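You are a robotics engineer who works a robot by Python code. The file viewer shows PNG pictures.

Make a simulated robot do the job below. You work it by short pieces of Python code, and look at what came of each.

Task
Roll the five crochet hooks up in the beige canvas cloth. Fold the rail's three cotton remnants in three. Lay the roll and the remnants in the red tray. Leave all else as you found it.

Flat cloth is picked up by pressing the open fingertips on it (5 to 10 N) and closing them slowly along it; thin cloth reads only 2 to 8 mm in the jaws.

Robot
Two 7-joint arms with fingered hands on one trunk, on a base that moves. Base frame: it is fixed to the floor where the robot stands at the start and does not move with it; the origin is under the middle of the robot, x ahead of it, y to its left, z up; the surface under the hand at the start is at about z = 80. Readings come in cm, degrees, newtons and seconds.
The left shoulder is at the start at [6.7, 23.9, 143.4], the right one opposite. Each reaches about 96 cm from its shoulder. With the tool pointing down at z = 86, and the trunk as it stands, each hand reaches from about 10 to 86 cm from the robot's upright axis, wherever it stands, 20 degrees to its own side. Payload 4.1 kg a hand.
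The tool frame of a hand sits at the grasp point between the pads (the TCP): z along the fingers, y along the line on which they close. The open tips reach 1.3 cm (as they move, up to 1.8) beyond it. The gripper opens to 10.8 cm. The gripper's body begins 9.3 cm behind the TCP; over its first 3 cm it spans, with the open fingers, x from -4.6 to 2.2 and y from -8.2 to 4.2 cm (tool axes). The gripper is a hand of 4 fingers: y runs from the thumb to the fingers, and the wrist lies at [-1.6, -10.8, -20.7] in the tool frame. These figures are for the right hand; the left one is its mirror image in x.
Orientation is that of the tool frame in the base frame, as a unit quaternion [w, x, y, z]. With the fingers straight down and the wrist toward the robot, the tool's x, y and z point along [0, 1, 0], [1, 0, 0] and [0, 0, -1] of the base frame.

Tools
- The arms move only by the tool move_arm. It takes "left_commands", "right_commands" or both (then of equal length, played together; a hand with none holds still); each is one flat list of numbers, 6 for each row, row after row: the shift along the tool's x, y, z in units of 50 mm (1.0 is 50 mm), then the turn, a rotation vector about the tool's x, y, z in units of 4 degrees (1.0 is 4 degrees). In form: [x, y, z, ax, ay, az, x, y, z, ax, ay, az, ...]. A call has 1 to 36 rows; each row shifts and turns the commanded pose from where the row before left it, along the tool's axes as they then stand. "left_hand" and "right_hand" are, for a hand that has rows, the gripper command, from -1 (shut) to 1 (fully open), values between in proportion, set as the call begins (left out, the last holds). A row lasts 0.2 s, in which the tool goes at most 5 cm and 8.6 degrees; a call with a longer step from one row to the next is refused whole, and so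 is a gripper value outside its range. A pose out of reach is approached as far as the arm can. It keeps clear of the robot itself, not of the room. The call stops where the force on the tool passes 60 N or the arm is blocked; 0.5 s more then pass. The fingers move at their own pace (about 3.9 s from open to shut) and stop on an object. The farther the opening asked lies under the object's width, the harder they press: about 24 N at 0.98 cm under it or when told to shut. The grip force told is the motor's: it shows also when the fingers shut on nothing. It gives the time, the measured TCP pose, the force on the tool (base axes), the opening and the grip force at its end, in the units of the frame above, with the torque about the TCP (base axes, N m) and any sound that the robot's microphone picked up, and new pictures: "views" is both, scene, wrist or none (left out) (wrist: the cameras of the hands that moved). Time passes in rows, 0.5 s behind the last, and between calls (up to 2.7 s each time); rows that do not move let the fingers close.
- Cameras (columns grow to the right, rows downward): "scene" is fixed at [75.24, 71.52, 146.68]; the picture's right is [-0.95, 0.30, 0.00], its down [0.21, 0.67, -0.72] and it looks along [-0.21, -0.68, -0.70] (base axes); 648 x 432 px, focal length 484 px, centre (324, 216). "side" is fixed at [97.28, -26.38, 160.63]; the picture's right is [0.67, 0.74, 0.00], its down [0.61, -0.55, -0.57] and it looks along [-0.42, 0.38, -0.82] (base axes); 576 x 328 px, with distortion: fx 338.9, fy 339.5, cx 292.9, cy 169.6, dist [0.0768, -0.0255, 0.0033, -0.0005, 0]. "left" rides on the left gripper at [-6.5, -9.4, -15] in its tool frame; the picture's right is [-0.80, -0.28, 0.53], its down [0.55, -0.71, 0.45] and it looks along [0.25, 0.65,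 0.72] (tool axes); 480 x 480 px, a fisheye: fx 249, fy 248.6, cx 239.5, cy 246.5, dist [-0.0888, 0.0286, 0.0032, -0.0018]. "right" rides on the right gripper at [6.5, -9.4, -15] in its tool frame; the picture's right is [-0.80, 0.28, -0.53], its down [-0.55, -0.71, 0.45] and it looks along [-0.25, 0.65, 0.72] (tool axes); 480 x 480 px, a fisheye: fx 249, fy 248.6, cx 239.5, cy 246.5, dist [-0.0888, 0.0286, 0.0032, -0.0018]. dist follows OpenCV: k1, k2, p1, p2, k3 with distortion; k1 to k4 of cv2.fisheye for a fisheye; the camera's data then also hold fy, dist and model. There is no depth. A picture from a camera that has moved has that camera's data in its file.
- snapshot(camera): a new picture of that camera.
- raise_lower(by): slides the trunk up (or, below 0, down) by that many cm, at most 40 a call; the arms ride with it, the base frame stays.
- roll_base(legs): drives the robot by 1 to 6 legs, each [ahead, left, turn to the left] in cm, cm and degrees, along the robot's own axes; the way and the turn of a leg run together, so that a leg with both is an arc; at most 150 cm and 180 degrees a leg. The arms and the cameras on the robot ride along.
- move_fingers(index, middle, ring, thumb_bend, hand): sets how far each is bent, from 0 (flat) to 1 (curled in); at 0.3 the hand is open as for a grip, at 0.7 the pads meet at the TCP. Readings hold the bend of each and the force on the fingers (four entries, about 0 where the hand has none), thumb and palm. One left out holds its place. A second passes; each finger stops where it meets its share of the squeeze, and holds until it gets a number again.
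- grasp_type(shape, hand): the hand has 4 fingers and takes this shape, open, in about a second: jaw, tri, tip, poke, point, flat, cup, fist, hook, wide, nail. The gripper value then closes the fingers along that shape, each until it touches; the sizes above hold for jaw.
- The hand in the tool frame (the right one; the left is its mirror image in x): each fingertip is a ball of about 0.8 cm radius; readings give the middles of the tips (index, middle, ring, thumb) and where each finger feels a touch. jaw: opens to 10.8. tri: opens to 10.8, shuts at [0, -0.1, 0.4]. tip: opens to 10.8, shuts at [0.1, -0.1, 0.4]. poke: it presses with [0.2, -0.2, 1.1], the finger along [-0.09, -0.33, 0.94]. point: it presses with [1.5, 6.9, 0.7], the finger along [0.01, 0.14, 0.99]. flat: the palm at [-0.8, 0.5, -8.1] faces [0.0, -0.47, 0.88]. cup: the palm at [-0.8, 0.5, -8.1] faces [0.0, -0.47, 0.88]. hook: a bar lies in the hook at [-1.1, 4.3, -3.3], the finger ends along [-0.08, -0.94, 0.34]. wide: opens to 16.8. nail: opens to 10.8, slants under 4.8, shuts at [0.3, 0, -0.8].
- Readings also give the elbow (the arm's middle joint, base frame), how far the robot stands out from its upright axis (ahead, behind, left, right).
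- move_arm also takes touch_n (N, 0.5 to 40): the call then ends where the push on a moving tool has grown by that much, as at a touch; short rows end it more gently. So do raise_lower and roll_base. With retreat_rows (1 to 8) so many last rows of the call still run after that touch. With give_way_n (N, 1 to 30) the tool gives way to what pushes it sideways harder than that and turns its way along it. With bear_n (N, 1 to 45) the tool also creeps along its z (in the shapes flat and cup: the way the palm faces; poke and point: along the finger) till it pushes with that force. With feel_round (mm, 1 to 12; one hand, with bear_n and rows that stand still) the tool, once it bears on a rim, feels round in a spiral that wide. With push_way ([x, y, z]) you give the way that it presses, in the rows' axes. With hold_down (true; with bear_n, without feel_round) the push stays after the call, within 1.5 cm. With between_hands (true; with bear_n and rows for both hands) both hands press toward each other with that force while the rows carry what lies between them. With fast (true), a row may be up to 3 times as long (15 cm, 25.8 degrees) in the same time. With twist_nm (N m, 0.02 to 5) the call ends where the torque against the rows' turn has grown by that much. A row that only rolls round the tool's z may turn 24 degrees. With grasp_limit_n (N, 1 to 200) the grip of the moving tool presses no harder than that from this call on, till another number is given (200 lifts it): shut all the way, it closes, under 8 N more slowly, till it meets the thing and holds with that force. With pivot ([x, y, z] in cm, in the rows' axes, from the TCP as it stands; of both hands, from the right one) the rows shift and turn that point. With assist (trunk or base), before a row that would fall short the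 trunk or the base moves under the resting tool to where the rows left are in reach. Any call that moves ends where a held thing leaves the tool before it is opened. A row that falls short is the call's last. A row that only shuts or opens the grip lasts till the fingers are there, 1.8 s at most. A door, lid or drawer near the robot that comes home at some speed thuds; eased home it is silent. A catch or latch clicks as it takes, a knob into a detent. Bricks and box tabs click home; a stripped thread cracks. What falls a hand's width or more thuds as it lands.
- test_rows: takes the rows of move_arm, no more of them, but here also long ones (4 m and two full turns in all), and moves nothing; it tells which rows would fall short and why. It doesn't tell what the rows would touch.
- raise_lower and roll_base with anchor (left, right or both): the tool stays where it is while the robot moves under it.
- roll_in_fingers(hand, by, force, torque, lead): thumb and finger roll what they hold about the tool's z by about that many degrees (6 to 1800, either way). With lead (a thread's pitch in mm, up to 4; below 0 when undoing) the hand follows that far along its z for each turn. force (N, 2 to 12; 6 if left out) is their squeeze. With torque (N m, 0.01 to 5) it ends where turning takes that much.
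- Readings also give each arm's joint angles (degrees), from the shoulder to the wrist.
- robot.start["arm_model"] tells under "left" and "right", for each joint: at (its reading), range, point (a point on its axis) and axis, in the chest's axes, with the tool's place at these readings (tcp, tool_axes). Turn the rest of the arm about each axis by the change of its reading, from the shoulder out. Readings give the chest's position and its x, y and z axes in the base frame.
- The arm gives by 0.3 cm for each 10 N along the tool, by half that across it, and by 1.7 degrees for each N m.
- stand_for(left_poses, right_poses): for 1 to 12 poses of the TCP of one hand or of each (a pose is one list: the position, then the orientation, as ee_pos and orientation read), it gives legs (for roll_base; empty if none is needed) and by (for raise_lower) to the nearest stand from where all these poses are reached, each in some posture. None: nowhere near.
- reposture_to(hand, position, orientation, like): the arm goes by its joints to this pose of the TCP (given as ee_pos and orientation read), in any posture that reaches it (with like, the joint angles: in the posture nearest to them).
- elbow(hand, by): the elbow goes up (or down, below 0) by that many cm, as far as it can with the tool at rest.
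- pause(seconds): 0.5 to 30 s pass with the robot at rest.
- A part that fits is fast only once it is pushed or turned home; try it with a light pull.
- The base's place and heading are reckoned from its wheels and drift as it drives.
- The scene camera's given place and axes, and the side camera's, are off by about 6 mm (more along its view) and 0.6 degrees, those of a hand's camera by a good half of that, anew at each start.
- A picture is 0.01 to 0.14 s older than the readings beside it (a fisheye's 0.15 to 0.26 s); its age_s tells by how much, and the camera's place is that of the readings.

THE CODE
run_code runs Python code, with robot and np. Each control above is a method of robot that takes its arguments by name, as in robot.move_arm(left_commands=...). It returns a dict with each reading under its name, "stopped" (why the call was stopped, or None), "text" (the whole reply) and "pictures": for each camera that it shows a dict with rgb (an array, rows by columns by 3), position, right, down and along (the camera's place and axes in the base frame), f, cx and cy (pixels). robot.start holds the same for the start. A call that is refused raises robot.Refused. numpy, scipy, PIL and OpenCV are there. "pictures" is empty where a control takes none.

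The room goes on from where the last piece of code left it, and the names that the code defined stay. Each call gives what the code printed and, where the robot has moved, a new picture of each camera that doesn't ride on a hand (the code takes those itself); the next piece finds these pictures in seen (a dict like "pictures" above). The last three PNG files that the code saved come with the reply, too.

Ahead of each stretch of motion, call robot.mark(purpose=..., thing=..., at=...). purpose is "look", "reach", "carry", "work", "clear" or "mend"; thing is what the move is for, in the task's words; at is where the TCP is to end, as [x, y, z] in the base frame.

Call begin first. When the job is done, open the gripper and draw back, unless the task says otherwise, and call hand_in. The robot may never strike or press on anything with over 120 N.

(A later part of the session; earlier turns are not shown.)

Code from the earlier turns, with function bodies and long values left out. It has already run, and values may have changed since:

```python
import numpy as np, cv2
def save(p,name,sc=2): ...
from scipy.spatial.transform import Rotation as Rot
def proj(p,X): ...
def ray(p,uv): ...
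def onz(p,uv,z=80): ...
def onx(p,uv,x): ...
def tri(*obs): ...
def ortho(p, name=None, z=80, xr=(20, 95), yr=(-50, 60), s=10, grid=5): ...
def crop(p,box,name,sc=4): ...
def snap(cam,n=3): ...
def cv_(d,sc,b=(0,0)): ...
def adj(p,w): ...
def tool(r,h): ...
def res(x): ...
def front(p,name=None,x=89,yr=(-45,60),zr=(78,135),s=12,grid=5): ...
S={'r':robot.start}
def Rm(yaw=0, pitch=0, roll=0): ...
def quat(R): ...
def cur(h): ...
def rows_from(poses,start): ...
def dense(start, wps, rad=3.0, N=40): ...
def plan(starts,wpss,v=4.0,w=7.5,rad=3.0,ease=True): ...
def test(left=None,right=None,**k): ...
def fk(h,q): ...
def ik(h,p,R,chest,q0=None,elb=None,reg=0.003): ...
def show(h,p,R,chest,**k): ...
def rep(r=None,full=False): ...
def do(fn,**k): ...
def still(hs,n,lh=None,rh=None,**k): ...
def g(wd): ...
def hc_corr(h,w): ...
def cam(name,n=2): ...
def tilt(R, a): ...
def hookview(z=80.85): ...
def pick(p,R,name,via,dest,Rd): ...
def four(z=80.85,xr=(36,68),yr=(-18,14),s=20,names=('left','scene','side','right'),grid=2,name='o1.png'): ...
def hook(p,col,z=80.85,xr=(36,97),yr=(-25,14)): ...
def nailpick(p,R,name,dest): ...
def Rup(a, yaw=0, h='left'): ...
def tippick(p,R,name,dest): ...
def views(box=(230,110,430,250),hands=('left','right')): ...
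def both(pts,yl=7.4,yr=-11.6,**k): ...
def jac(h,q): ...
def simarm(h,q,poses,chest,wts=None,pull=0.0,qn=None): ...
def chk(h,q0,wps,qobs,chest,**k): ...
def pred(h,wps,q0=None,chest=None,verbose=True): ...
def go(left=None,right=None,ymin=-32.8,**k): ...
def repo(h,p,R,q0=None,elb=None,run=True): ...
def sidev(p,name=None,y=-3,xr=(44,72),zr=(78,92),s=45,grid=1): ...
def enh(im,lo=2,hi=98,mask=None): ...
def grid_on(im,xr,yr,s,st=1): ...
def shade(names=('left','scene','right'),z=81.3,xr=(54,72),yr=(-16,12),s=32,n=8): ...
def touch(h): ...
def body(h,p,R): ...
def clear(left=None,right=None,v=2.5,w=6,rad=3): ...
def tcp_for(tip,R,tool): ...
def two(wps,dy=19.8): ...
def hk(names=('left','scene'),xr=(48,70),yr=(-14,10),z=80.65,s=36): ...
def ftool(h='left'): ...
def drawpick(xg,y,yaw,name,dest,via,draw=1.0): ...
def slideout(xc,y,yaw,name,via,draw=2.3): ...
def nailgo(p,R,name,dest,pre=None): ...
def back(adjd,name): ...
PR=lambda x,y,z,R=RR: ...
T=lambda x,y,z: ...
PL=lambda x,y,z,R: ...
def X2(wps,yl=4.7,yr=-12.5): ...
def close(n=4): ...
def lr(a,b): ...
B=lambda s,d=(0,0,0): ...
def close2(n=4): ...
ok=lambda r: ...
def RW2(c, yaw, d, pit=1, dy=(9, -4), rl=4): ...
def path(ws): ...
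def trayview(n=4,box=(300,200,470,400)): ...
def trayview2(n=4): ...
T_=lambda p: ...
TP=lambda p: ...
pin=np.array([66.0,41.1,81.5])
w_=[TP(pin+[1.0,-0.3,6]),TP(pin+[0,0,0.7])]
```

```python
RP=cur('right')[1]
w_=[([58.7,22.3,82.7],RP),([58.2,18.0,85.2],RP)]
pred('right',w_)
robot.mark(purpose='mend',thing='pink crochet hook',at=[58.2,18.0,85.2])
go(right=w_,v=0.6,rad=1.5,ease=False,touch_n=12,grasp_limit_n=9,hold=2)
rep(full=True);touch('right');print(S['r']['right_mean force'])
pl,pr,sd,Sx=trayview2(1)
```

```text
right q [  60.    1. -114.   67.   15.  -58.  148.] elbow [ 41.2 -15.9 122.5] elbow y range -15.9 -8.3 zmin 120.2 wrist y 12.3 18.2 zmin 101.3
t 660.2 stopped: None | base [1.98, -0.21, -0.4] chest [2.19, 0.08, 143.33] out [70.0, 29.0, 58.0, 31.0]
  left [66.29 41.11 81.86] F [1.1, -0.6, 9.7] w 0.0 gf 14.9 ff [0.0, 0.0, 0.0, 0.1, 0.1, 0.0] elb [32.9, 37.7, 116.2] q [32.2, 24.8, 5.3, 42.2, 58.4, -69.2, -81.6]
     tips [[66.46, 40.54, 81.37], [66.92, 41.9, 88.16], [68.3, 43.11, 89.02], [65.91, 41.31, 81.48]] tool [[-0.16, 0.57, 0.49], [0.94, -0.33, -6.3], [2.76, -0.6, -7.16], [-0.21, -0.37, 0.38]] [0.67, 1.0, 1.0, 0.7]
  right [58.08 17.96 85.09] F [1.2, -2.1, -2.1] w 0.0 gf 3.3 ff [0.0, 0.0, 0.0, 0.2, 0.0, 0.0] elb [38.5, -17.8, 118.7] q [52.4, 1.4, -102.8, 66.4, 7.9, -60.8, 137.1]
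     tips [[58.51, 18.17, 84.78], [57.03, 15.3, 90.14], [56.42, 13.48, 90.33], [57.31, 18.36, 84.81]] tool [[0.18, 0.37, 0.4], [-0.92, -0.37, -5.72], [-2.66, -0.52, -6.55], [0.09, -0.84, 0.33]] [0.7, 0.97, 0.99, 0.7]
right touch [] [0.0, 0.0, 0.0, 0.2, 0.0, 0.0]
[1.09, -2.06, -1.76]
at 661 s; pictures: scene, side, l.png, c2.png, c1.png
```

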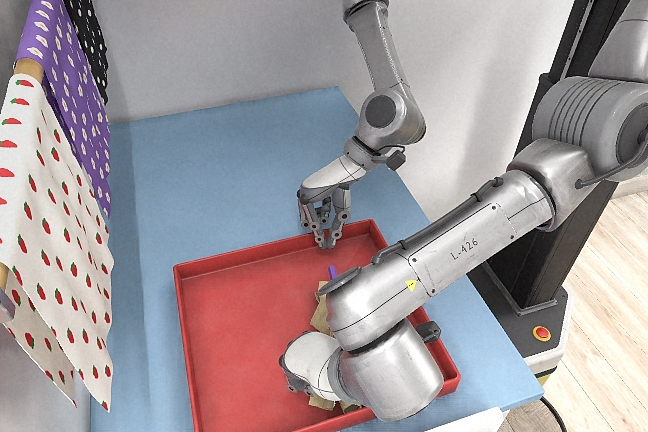

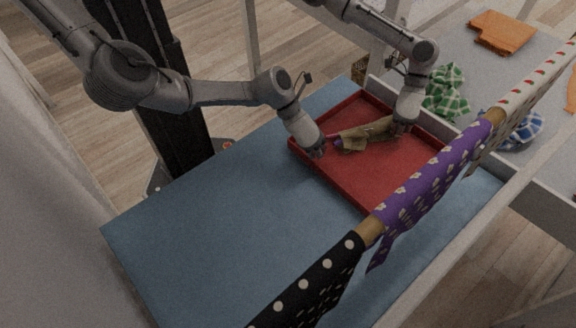

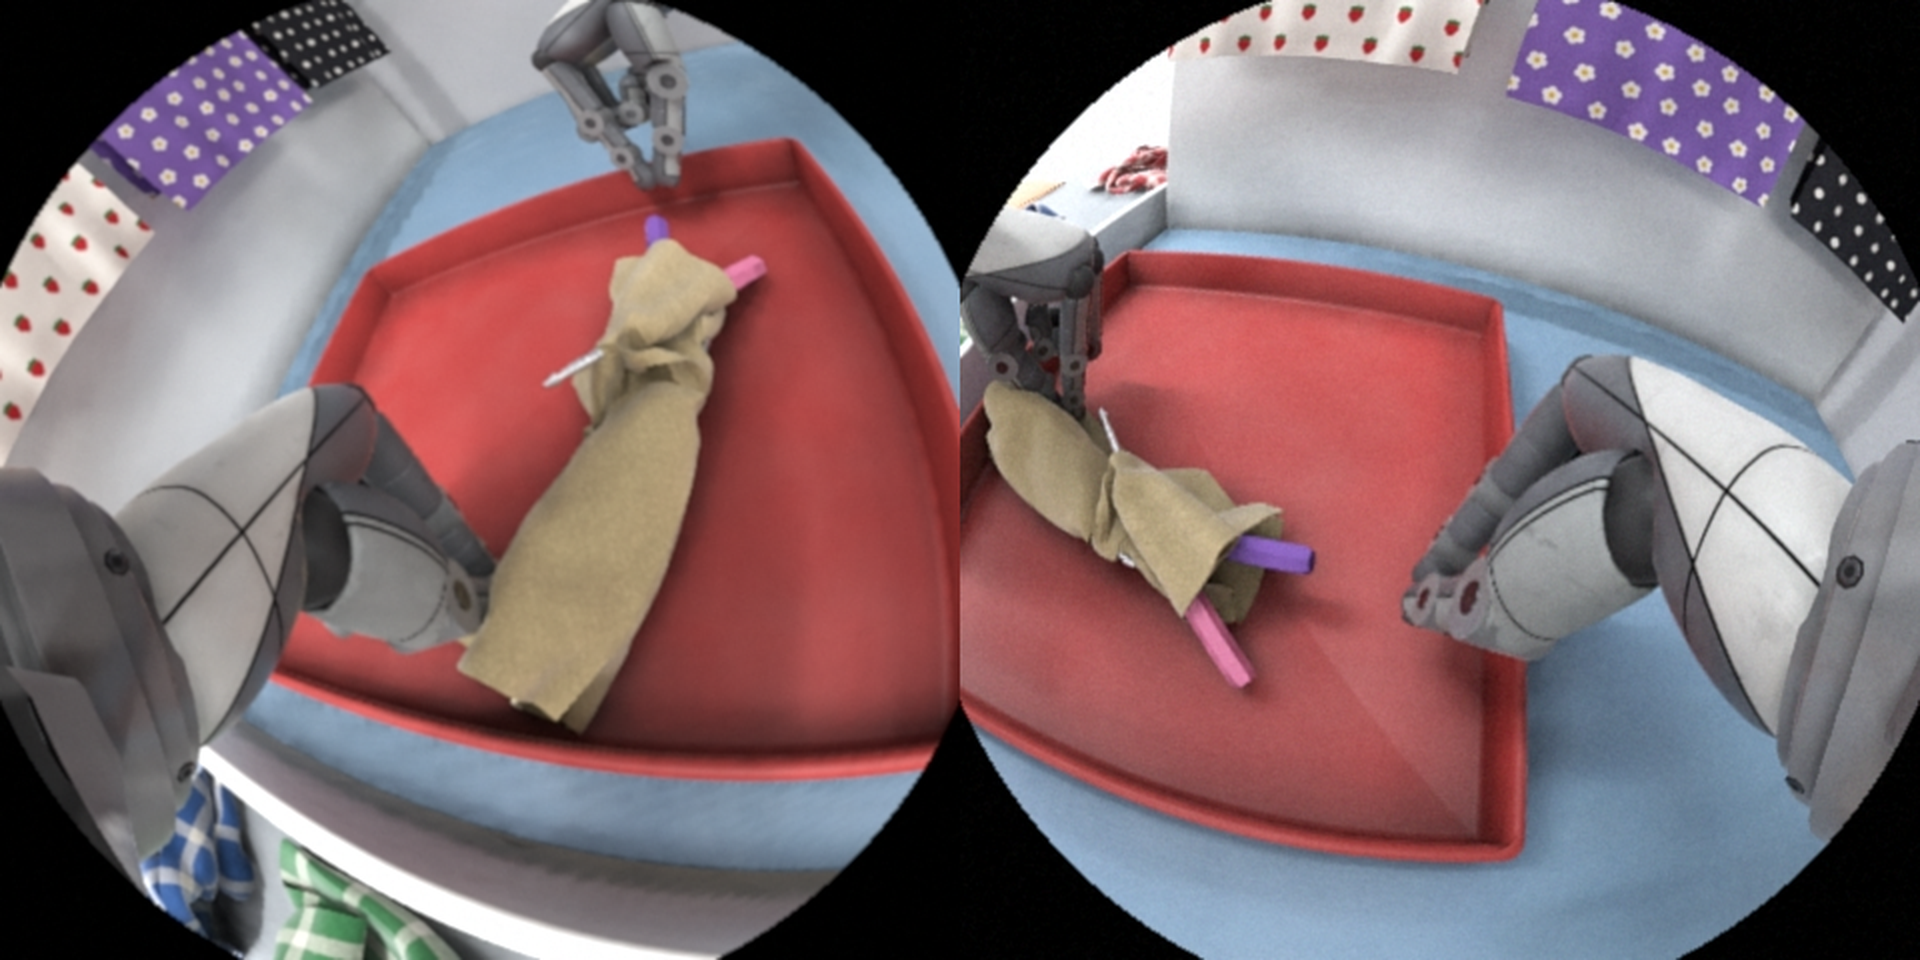

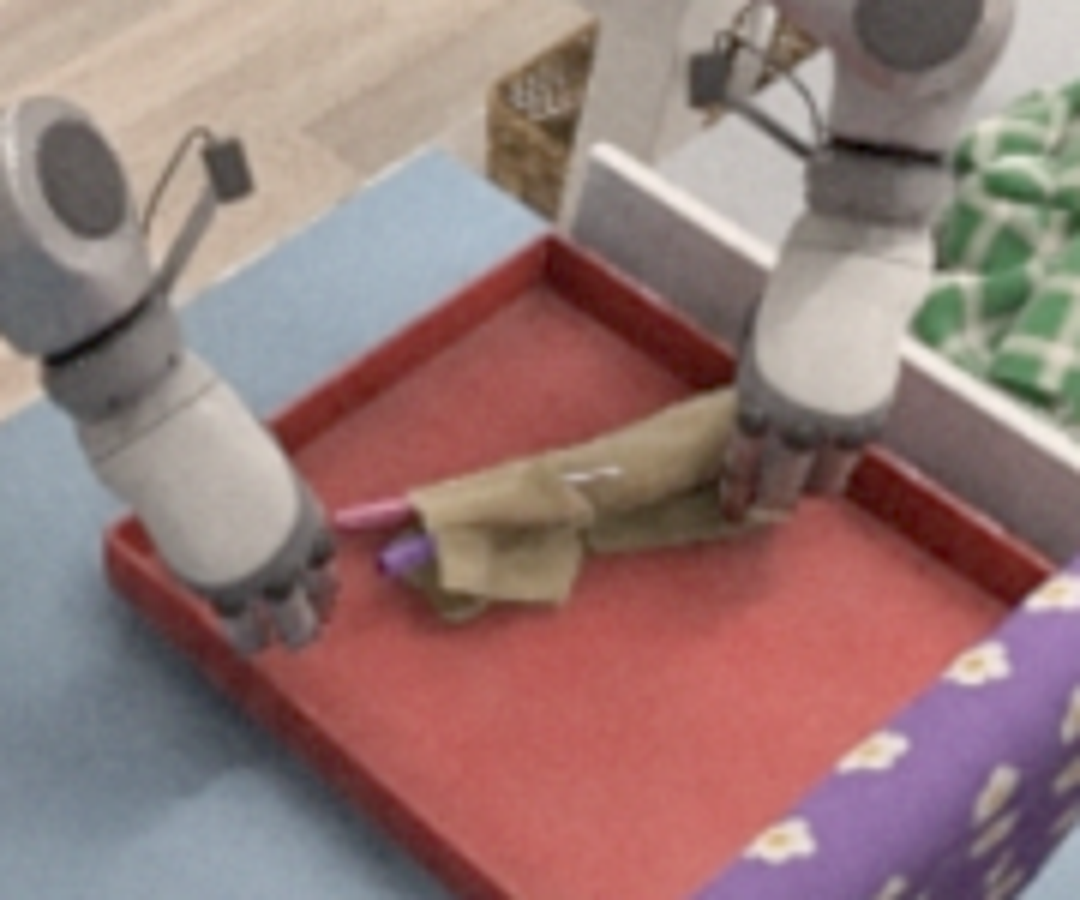

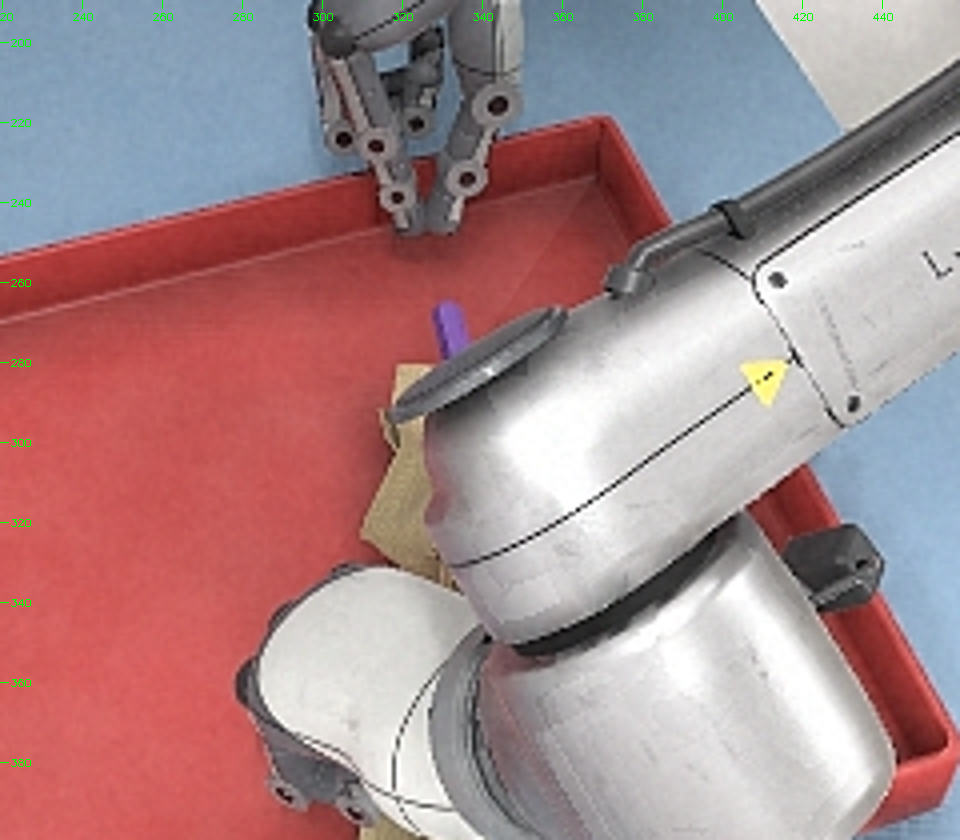

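```python
pl=cam('left',3);pr=cam('right',3);sd=cam('side',6);Sx=cam('scene',3)
crop(pl,(260,95,400,230),'a.png',8);crop(pr,(55,190,195,355),'b.png',7)
q=dict(sd);q['rgb']=np.clip((sd['rgb']/255.)**0.7*330,0,255).astype(np.uint8);crop(q,(315,105,410,165),'c.png',12)
```

```text
at 661 s; pictures: a.png, b.png, c.png
```

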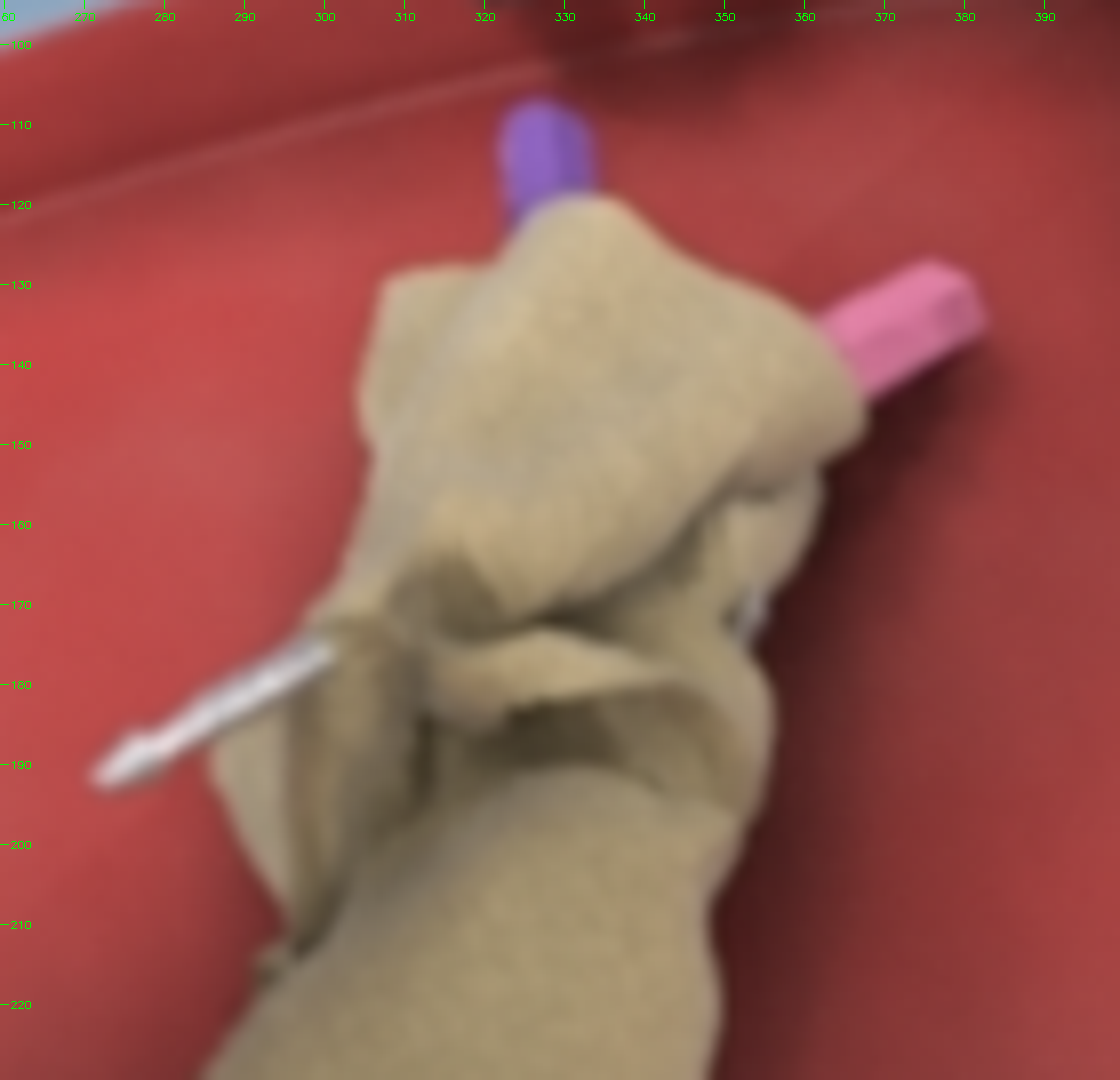

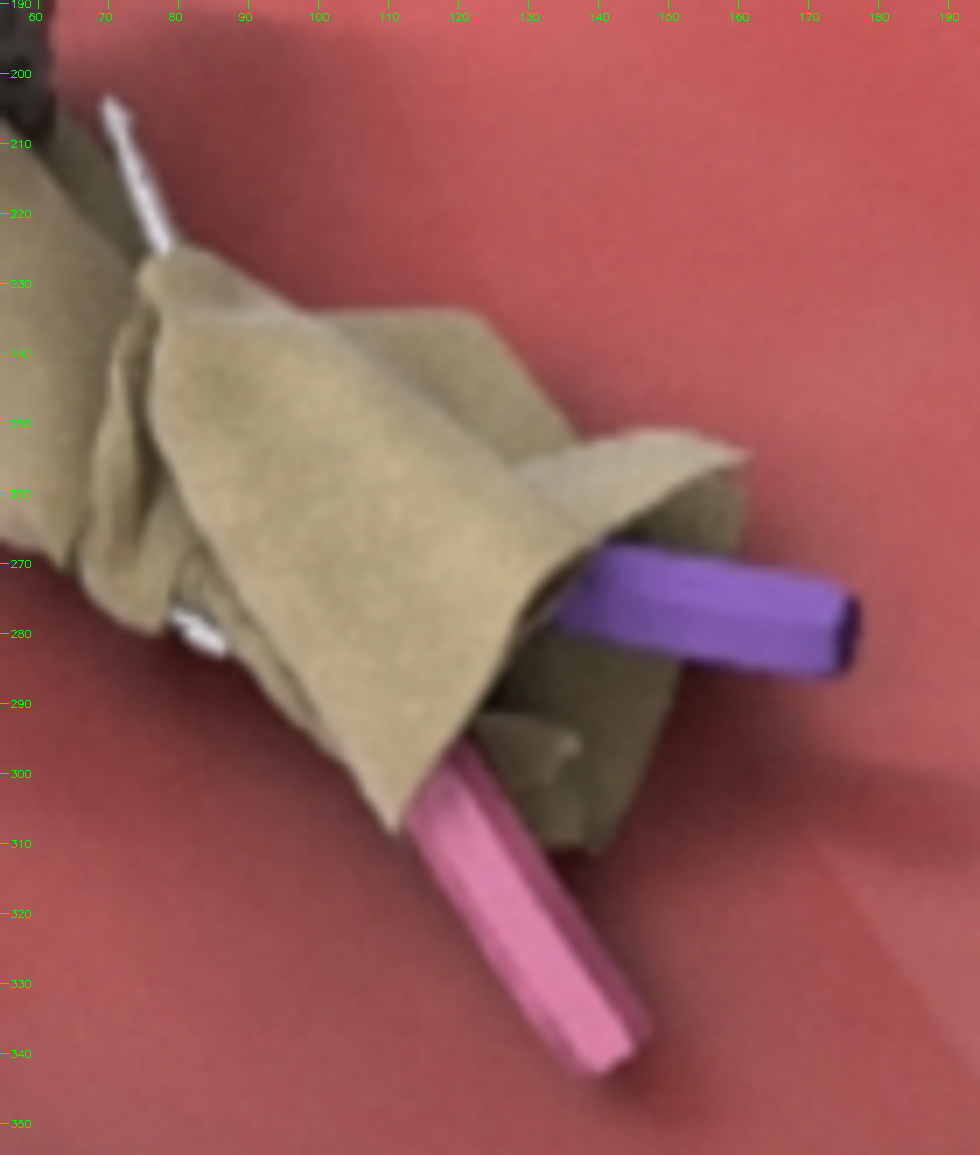

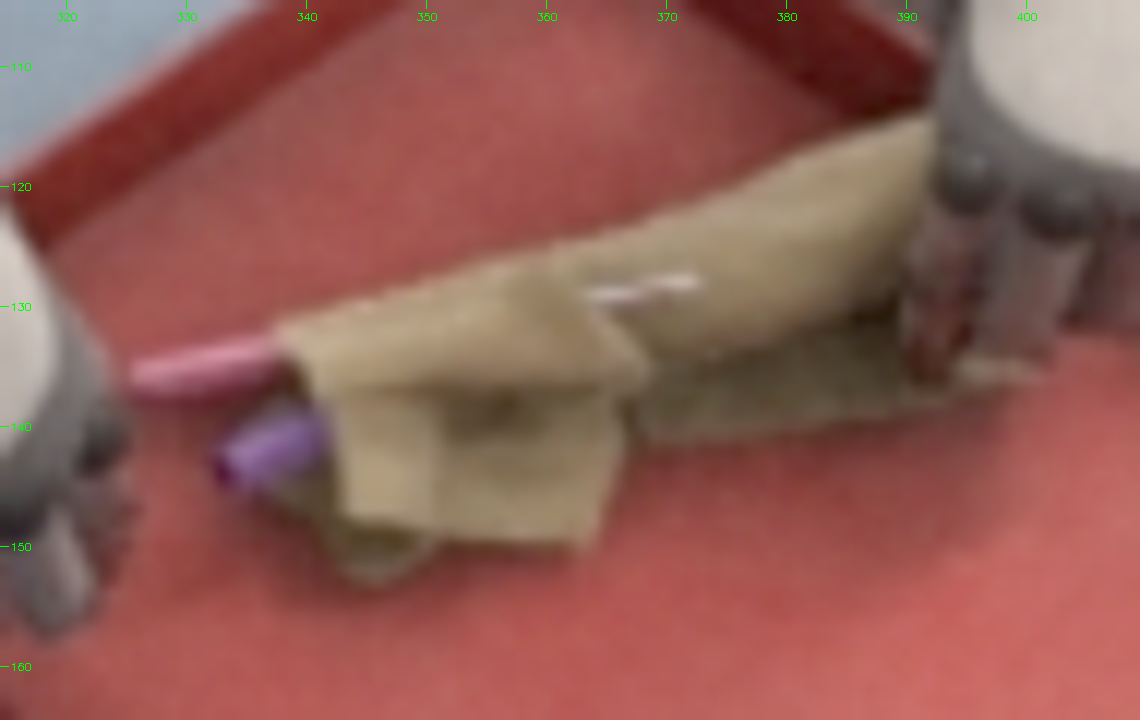

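```python
pe,e=tri((pl,(378.5,131)),(pr,(142,338.5)),(sd,(325.5,136.2)));print('pink end',pe,e)
pt_,e=tri((pl,(271,192)),(pr,(70,203)),(sd,(373,127.7)));print('pink tip',pt_,e,np.linalg.norm(pt_-pe))
ph,e=tri((pl,(300,175.5)),(pr,(78,225)),(sd,(363,129.2)));print('pink hole',ph,e)
ue,e=tri((pl,(327,111)),(pr,(175,280)),(sd,(333,143.5)));print('purple end',ue,e)
# purple direction from the two planes
def planeN(p,a,b): n=np.cross(ray(p,a),ray(p,b));return n/np.linalg.norm(n)
n1=planeN(pr,(175,280),(137,272.5));n2=planeN(sd,(333,143.5),(341,140.5));n3=planeN(pl,(327,111),(329,121))
ua=np.linalg.svd(np.array([n1,n2,n3]))[2][2];ua*=np.sign(ua[1]);print('purple axis',ua,[proj(pr,ue+ua*s).round(0) for s in(1,2,3,4)],ue+ua*14)
pa=(pt_-pe)/np.linalg.norm(pt_-pe);print('pink axis',pa,[proj(pr,pe+pa*s).round(0) for s in(1,2,3,4,5)])
print('3rd tip',tri((pl,(353,171)),(pr,(84,280))))
```

```text
pink end [53.89 24.84 81.86] [0.12, 0.15, 0.23]
pink tip [62.95 34.7  86.03] [0.09, 0.1, 0.11] 14.024696075138317
pink hole [61.12 32.81 85.26] [0.16, 0.16, 0.23]
purple end [58.6  22.93 84.24] [0.17, 0.06, 0.2]
purple axis [ 0.08253423  0.96277798 -0.25738427] [array([163., 279.]), array([152., 277.]), array([142., 276.]), array([132., 274.])] [59.75547919 36.40889172 80.63662022]
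pink axis [0.6460033  0.70304554 0.29733265] [array([135., 330.]), array([128., 319.]), array([121., 309.]), array([115., 298.]), array([109., 288.])]
3rd tip (array([57.39, 31.14, 82.87]), [0.01, 0.01])
at 661 s; pictures: none, as the robot has not moved
```

```python
gp=ue+ua*2.05;HT=np.array([0.05,-0.1,0.12])
T_=lambda p,R=None:(tcp_for(np.array(p,float),RP if R is None else R,HT),RP if R is None else R)
w_=[T_(gp-ua*4.2+[0,0,-0.1]),T_(gp)]
pred('right',w_);print(gp)
robot.mark(purpose='mend',thing='purple crochet hook',at=[float(v) for v in gp])
go(right=w_,rh=g(2.7),v=0.7,rad=1.0,touch_n=7)
rep(full=True);touch('right')
pl=cam('left',2);pr=cam('right',2)
crop(pl,(260,60,400,200),'a.png',7);crop(pr,(130,200,320,370),'b.png',6)
```

```text
right q [  52.  -13. -104.   44.   13.  -53.  135.] elbow [ 35.2  -8.8 118.6] elbow y range -16.1 -8.8 zmin 118.6 wrist y 13.5 19.0 zmin 102.7
[58.76919517 24.90369486 83.71236225]
t 664.9 stopped: None | base [1.98, -0.21, -0.4] chest [2.18, 0.14, 143.39] out [70.0, 29.0, 58.0, 32.0]
  left [66.31 41.11 81.86] F [1.2, -0.2, 9.8] w 0.0 gf 15.0 ff [0.0, 0.0, 0.0, 0.0, 0.0, 0.1] elb [32.9, 37.7, 116.3] q [32.3, 24.8, 5.3, 42.0, 58.4, -69.1, -81.7]
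     tips [[66.48, 40.54, 81.37], [66.94, 41.9, 88.16], [68.32, 43.11, 89.02], [65.93, 41.31, 81.48]] tool [[-0.16, 0.57, 0.49], [0.94, -0.33, -6.3], [2.76, -0.6, -7.16], [-0.21, -0.37, 0.38]] [0.67, 1.0, 1.0, 0.7]
  right [58.89 24.81 83.8 ] F [0.7, -2.9, -0.5] w 2.77 gf 0.1 ff [0.0, 0.1, 0.0, 0.1, 0.0, 0.0] elb [34.9, -9.0, 118.6] q [52.0, -12.7, -103.8, 44.4, 12.3, -52.9, 134.3]
     tips [[60.94, 24.56, 83.35], [57.88, 22.39, 88.33], [57.02, 20.54, 88.47], [56.8, 25.29, 83.44]] tool [[0.08, 2.05, 0.51], [-0.88, -0.39, -5.15], [-2.71, -0.77, -5.97], [-0.16, -2.14, 0.32]] [0.59, 0.93, 0.95, 0.59]
right touch [] [0.0, 0.1, 0.0, 0.1, 0.0, 0.0]
at 665 s; pictures: scene, side, a.png, b.png
```

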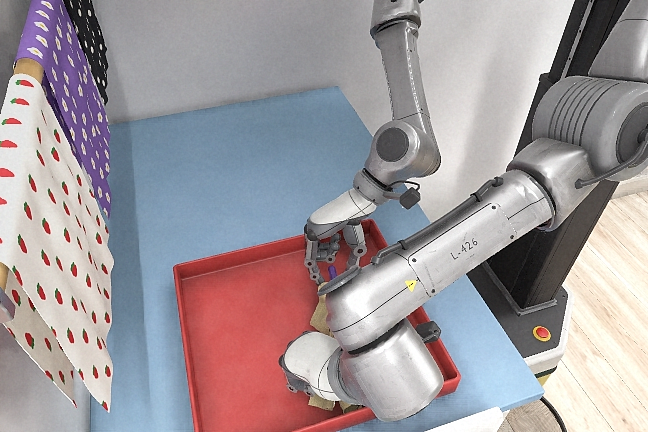

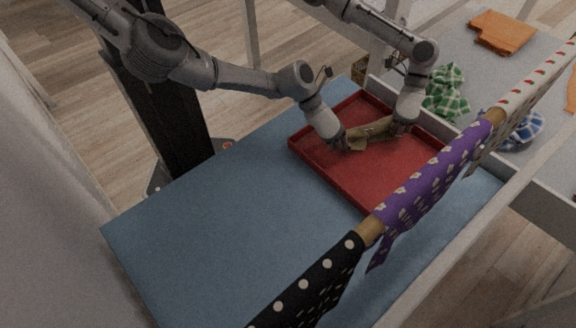

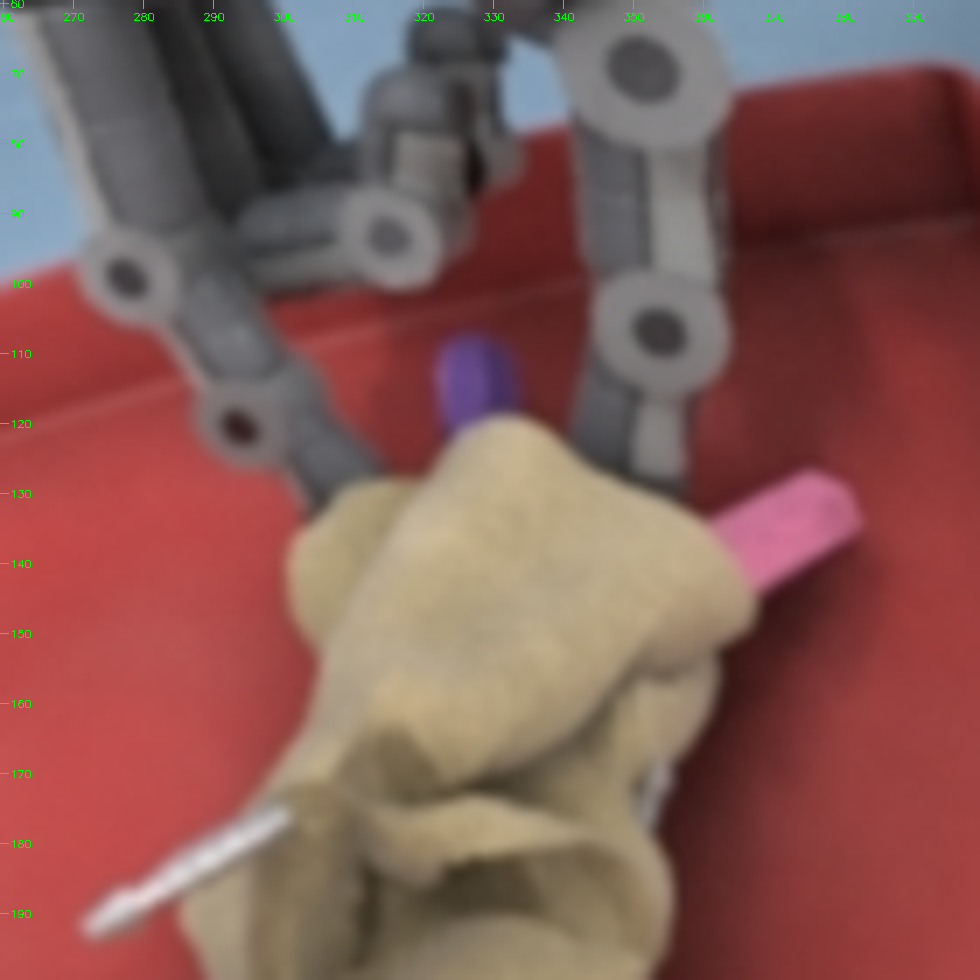

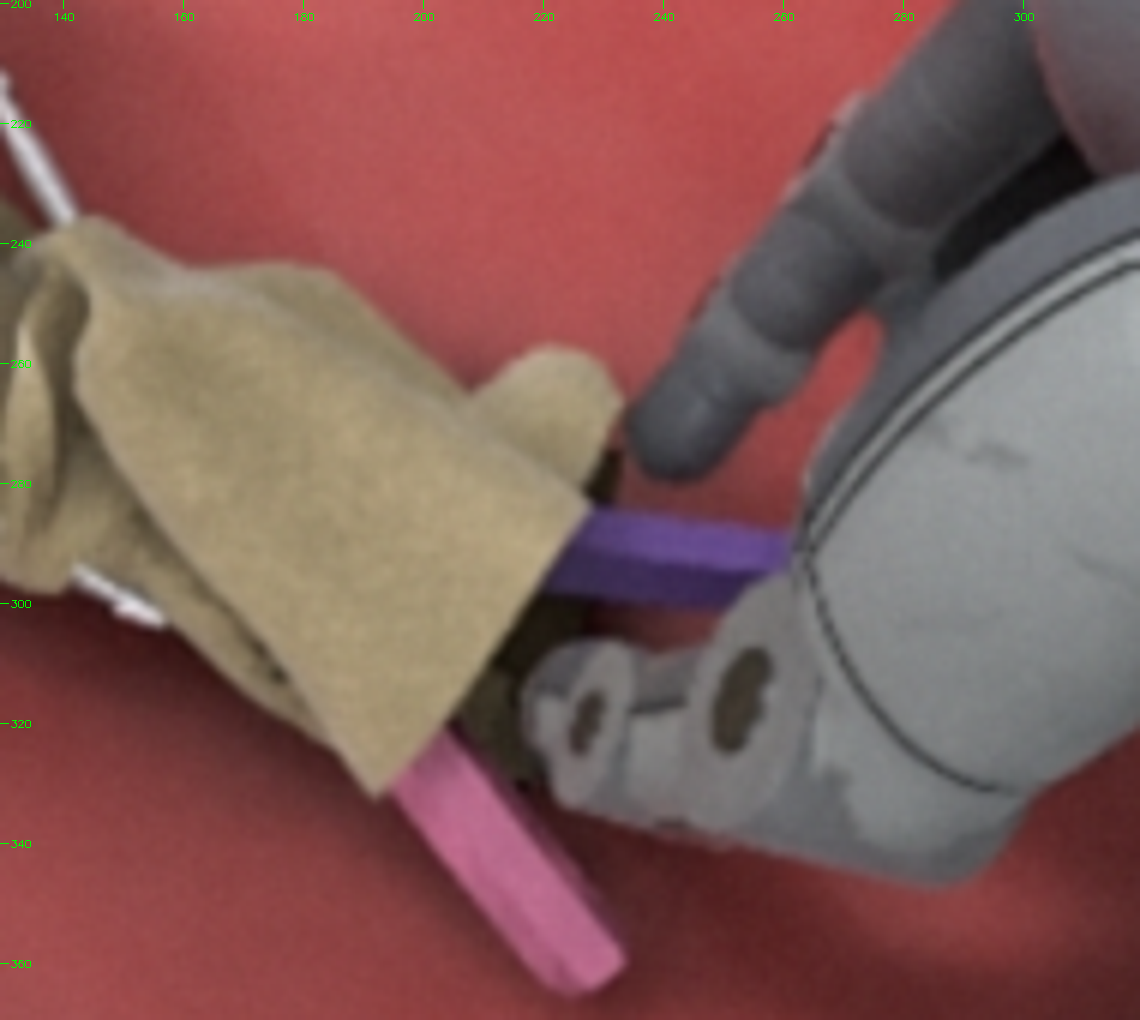

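```python
still(['right'],2,rh=-1,grasp_limit_n=12)
rep(full=True);touch('right');print(S['r']['right_touch'])
pl=cam('left',2);pr=cam('right',2)
crop(pl,(260,60,400,200),'a.png',7);crop(pr,(130,200,320,370),'b.png',6)
```

```text
> right_touch: [[0.18, 0.38, 0.39], -, -, [0.15, -0.72, 0.31]]
t 667.1 stopped: None | base [1.98, -0.21, -0.4] chest [2.18, 0.14, 143.39] out [70.0, 29.0, 58.0, 32.0]
  left [66.31 41.12 81.86] F [1.2, -0.4, 9.8] w 0.0 gf 14.7 ff [0.0, 0.0, 0.0, 0.1, 0.0, 0.0] elb [32.9, 37.7, 116.3] q [32.2, 24.8, 5.3, 42.0, 58.4, -69.1, -81.7]
     tips [[66.48, 40.55, 81.37], [66.94, 41.91, 88.16], [68.32, 43.12, 89.02], [65.93, 41.32, 81.48]] tool [[-0.16, 0.57, 0.49], [0.94, -0.33, -6.3], [2.76, -0.6, -7.16], [-0.21, -0.37, 0.38]] [0.67, 1.0, 1.0, 0.7]
  right [58.86 24.83 83.77] F [0.8, -3.3, -0.4] w 0.46 gf 5.1 ff [8.0, 0.0, 0.0, 0.0, 7.5, 0.1] elb [34.9, -9.0, 118.6] q [52.0, -12.8, -103.9, 44.4, 12.3, -52.9, 134.4]
     tips [[59.78, 24.83, 83.3], [57.9, 22.1, 88.95], [57.04, 20.33, 89.04], [57.57, 25.23, 83.49]] tool [[0.05, 0.89, 0.52], [-0.92, -0.26, -5.85], [-2.7, -0.67, -6.6], [-0.03, -1.35, 0.29]] [0.67, 0.97, 0.99, 0.66]
right touch [('idx', [59.3, 25.03, 83.47]), ('thumb', [58.22, 25.24, 83.53])] [8.0, 0.0, 0.0, 0.0, 7.5, 0.1]
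[[0.18, 0.38, 0.39], None, None, [0.15, -0.72, 0.31]]
at 667 s; pictures: scene, side, a.png, b.png
```

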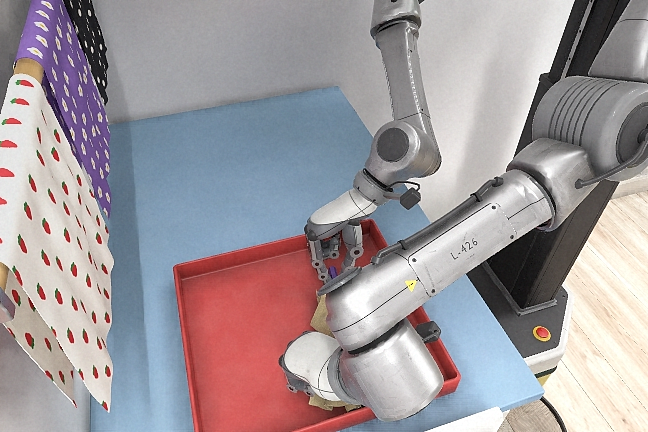

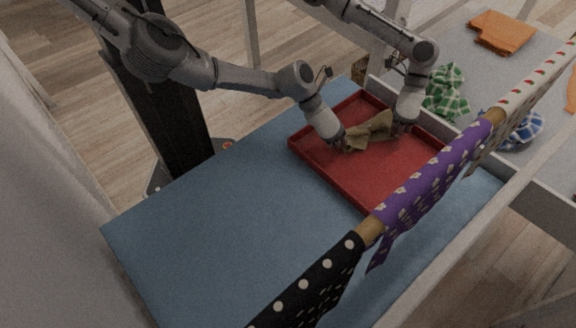

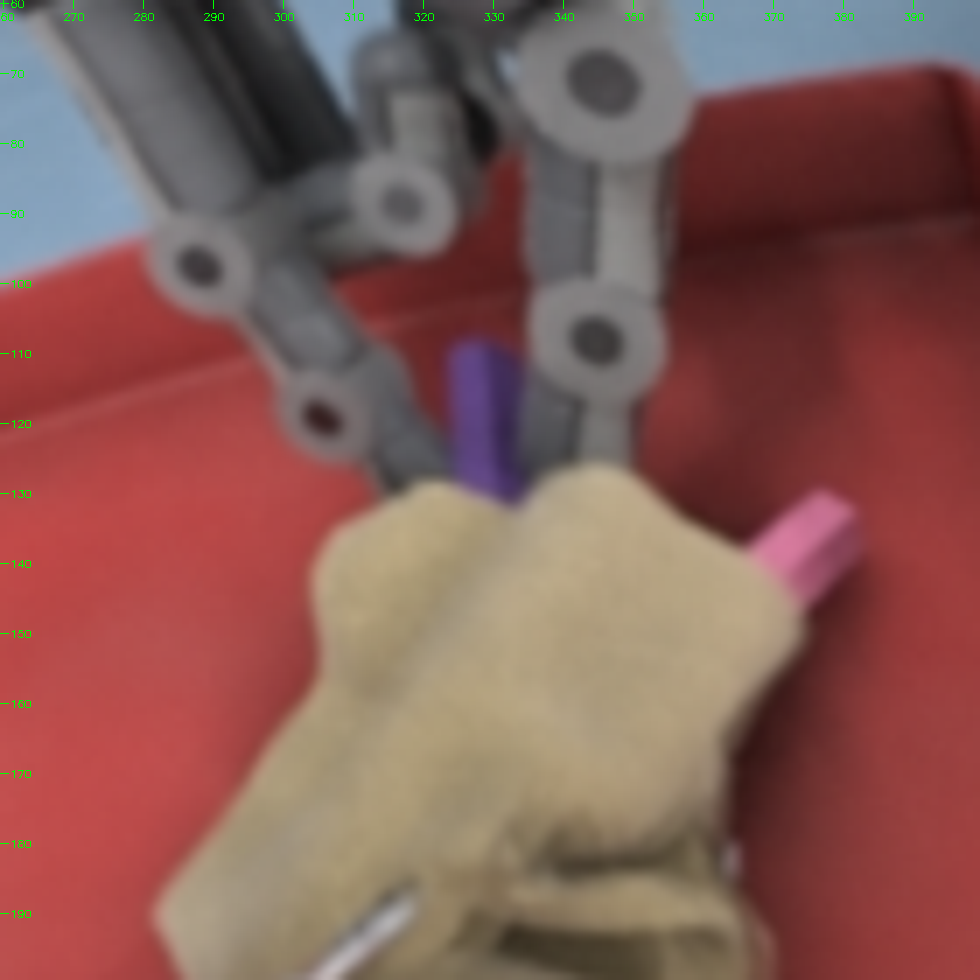

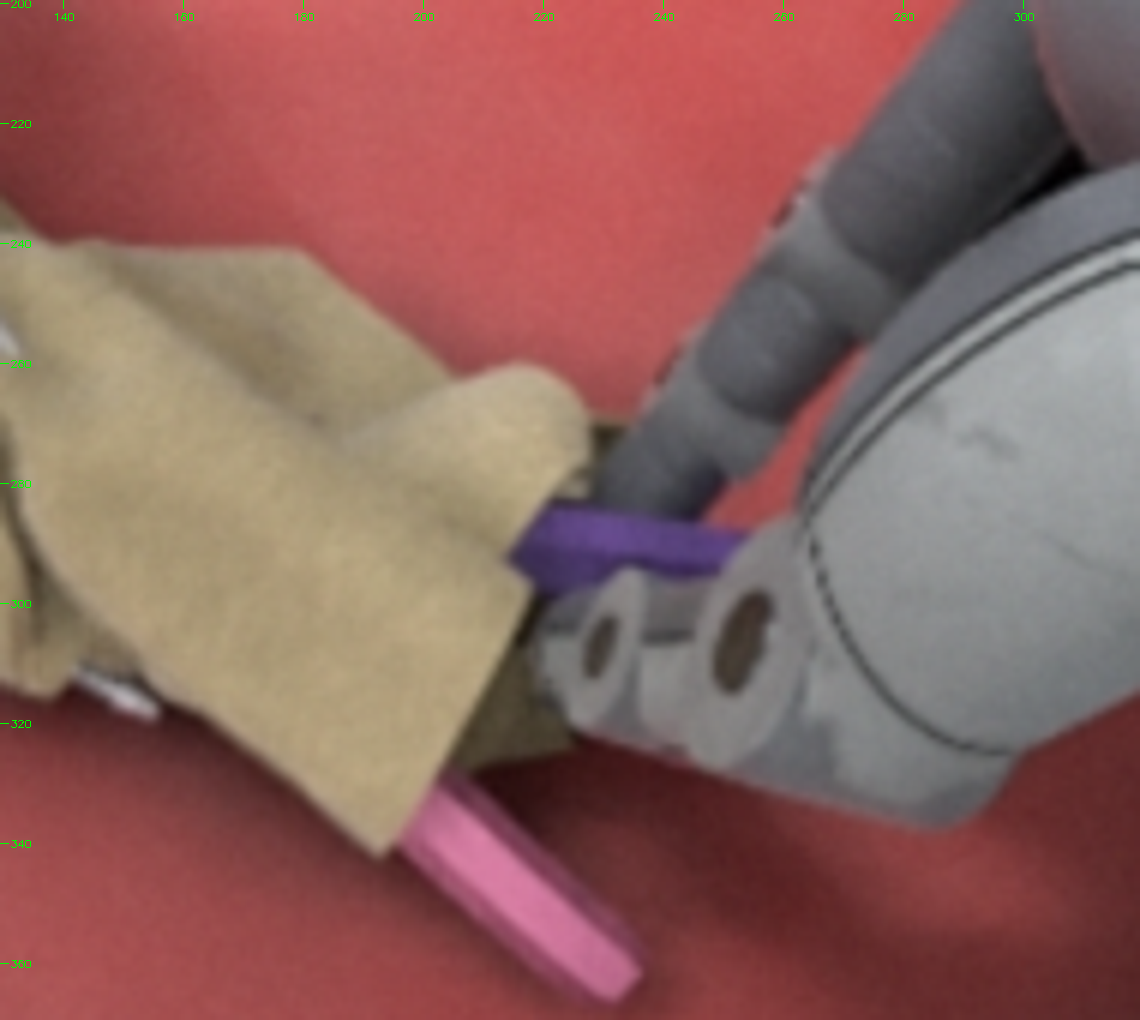

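```python
p0=cur('right')[0]
w_=[(p0+np.array([-0.3,-4.4,0.9]),RP)]
robot.mark(purpose='mend',thing='purple crochet hook',at=[float(v) for v in w_[0][0]])
go(right=w_,v=0.45,ease=False,touch_n=12,grasp_limit_n=14,hold=2)
rep(full=True);touch('right');print(S['r']['right_mean force'],S['r']['right_touch'])
pl,pr,sd,Sx=trayview2(1)
```

```text
> right_touch: [[0.08, 0.4, 0.48], -, -, [0.15, -0.84, 0.31]]
t 670.7 stopped: None | base [1.98, -0.21, -0.4] chest [2.2, 0.11, 143.39] out [70.0, 29.0, 58.0, 31.0]
  left [66.31 41.11 81.86] F [1.4, -0.5, 10.0] w 0.0 gf 14.9 ff [0.0, 0.1, 0.1, 0.0, 0.0, 0.0] elb [32.9, 37.7, 116.3] q [32.2, 24.8, 5.3, 42.0, 58.5, -69.1, -81.7]
     tips [[66.48, 40.54, 81.37], [66.94, 41.9, 88.16], [68.32, 43.11, 89.02], [65.93, 41.31, 81.48]] tool [[-0.16, 0.57, 0.49], [0.94, -0.33, -6.3], [2.76, -0.6, -7.16], [-0.21, -0.37, 0.38]] [0.67, 1.0, 1.0, 0.7]
  right [58.58 20.43 84.66] F [0.6, 0.1, -2.3] w 0.42 gf 6.4 ff [7.6, 0.0, 0.0, 0.0, 7.0, 0.0] elb [37.6, -14.8, 118.6] q [52.4, -3.3, -102.7, 59.4, 9.3, -58.4, 136.1]
     tips [[59.5, 20.43, 84.19], [57.48, 17.56, 90.22], [56.87, 15.76, 90.27], [57.25, 20.88, 84.31]] tool [[0.05, 0.89, 0.52], [-0.95, -0.37, -6.27], [-2.71, -0.52, -6.97], [-0.01, -1.4, 0.37]] [0.67, 1.0, 1.0, 0.67]
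right touch [('idx', [59.03, 20.57, 84.24]), ('thumb', [57.83, 20.87, 84.42])] [7.6, 0.0, 0.0, 0.0, 7.0, 0.0]
[0.55, 0.2, -1.97] [[0.08, 0.4, 0.48], None, None, [0.15, -0.84, 0.31]]
at 671 s; pictures: scene, side, l.png, c2.png, c1.png
```

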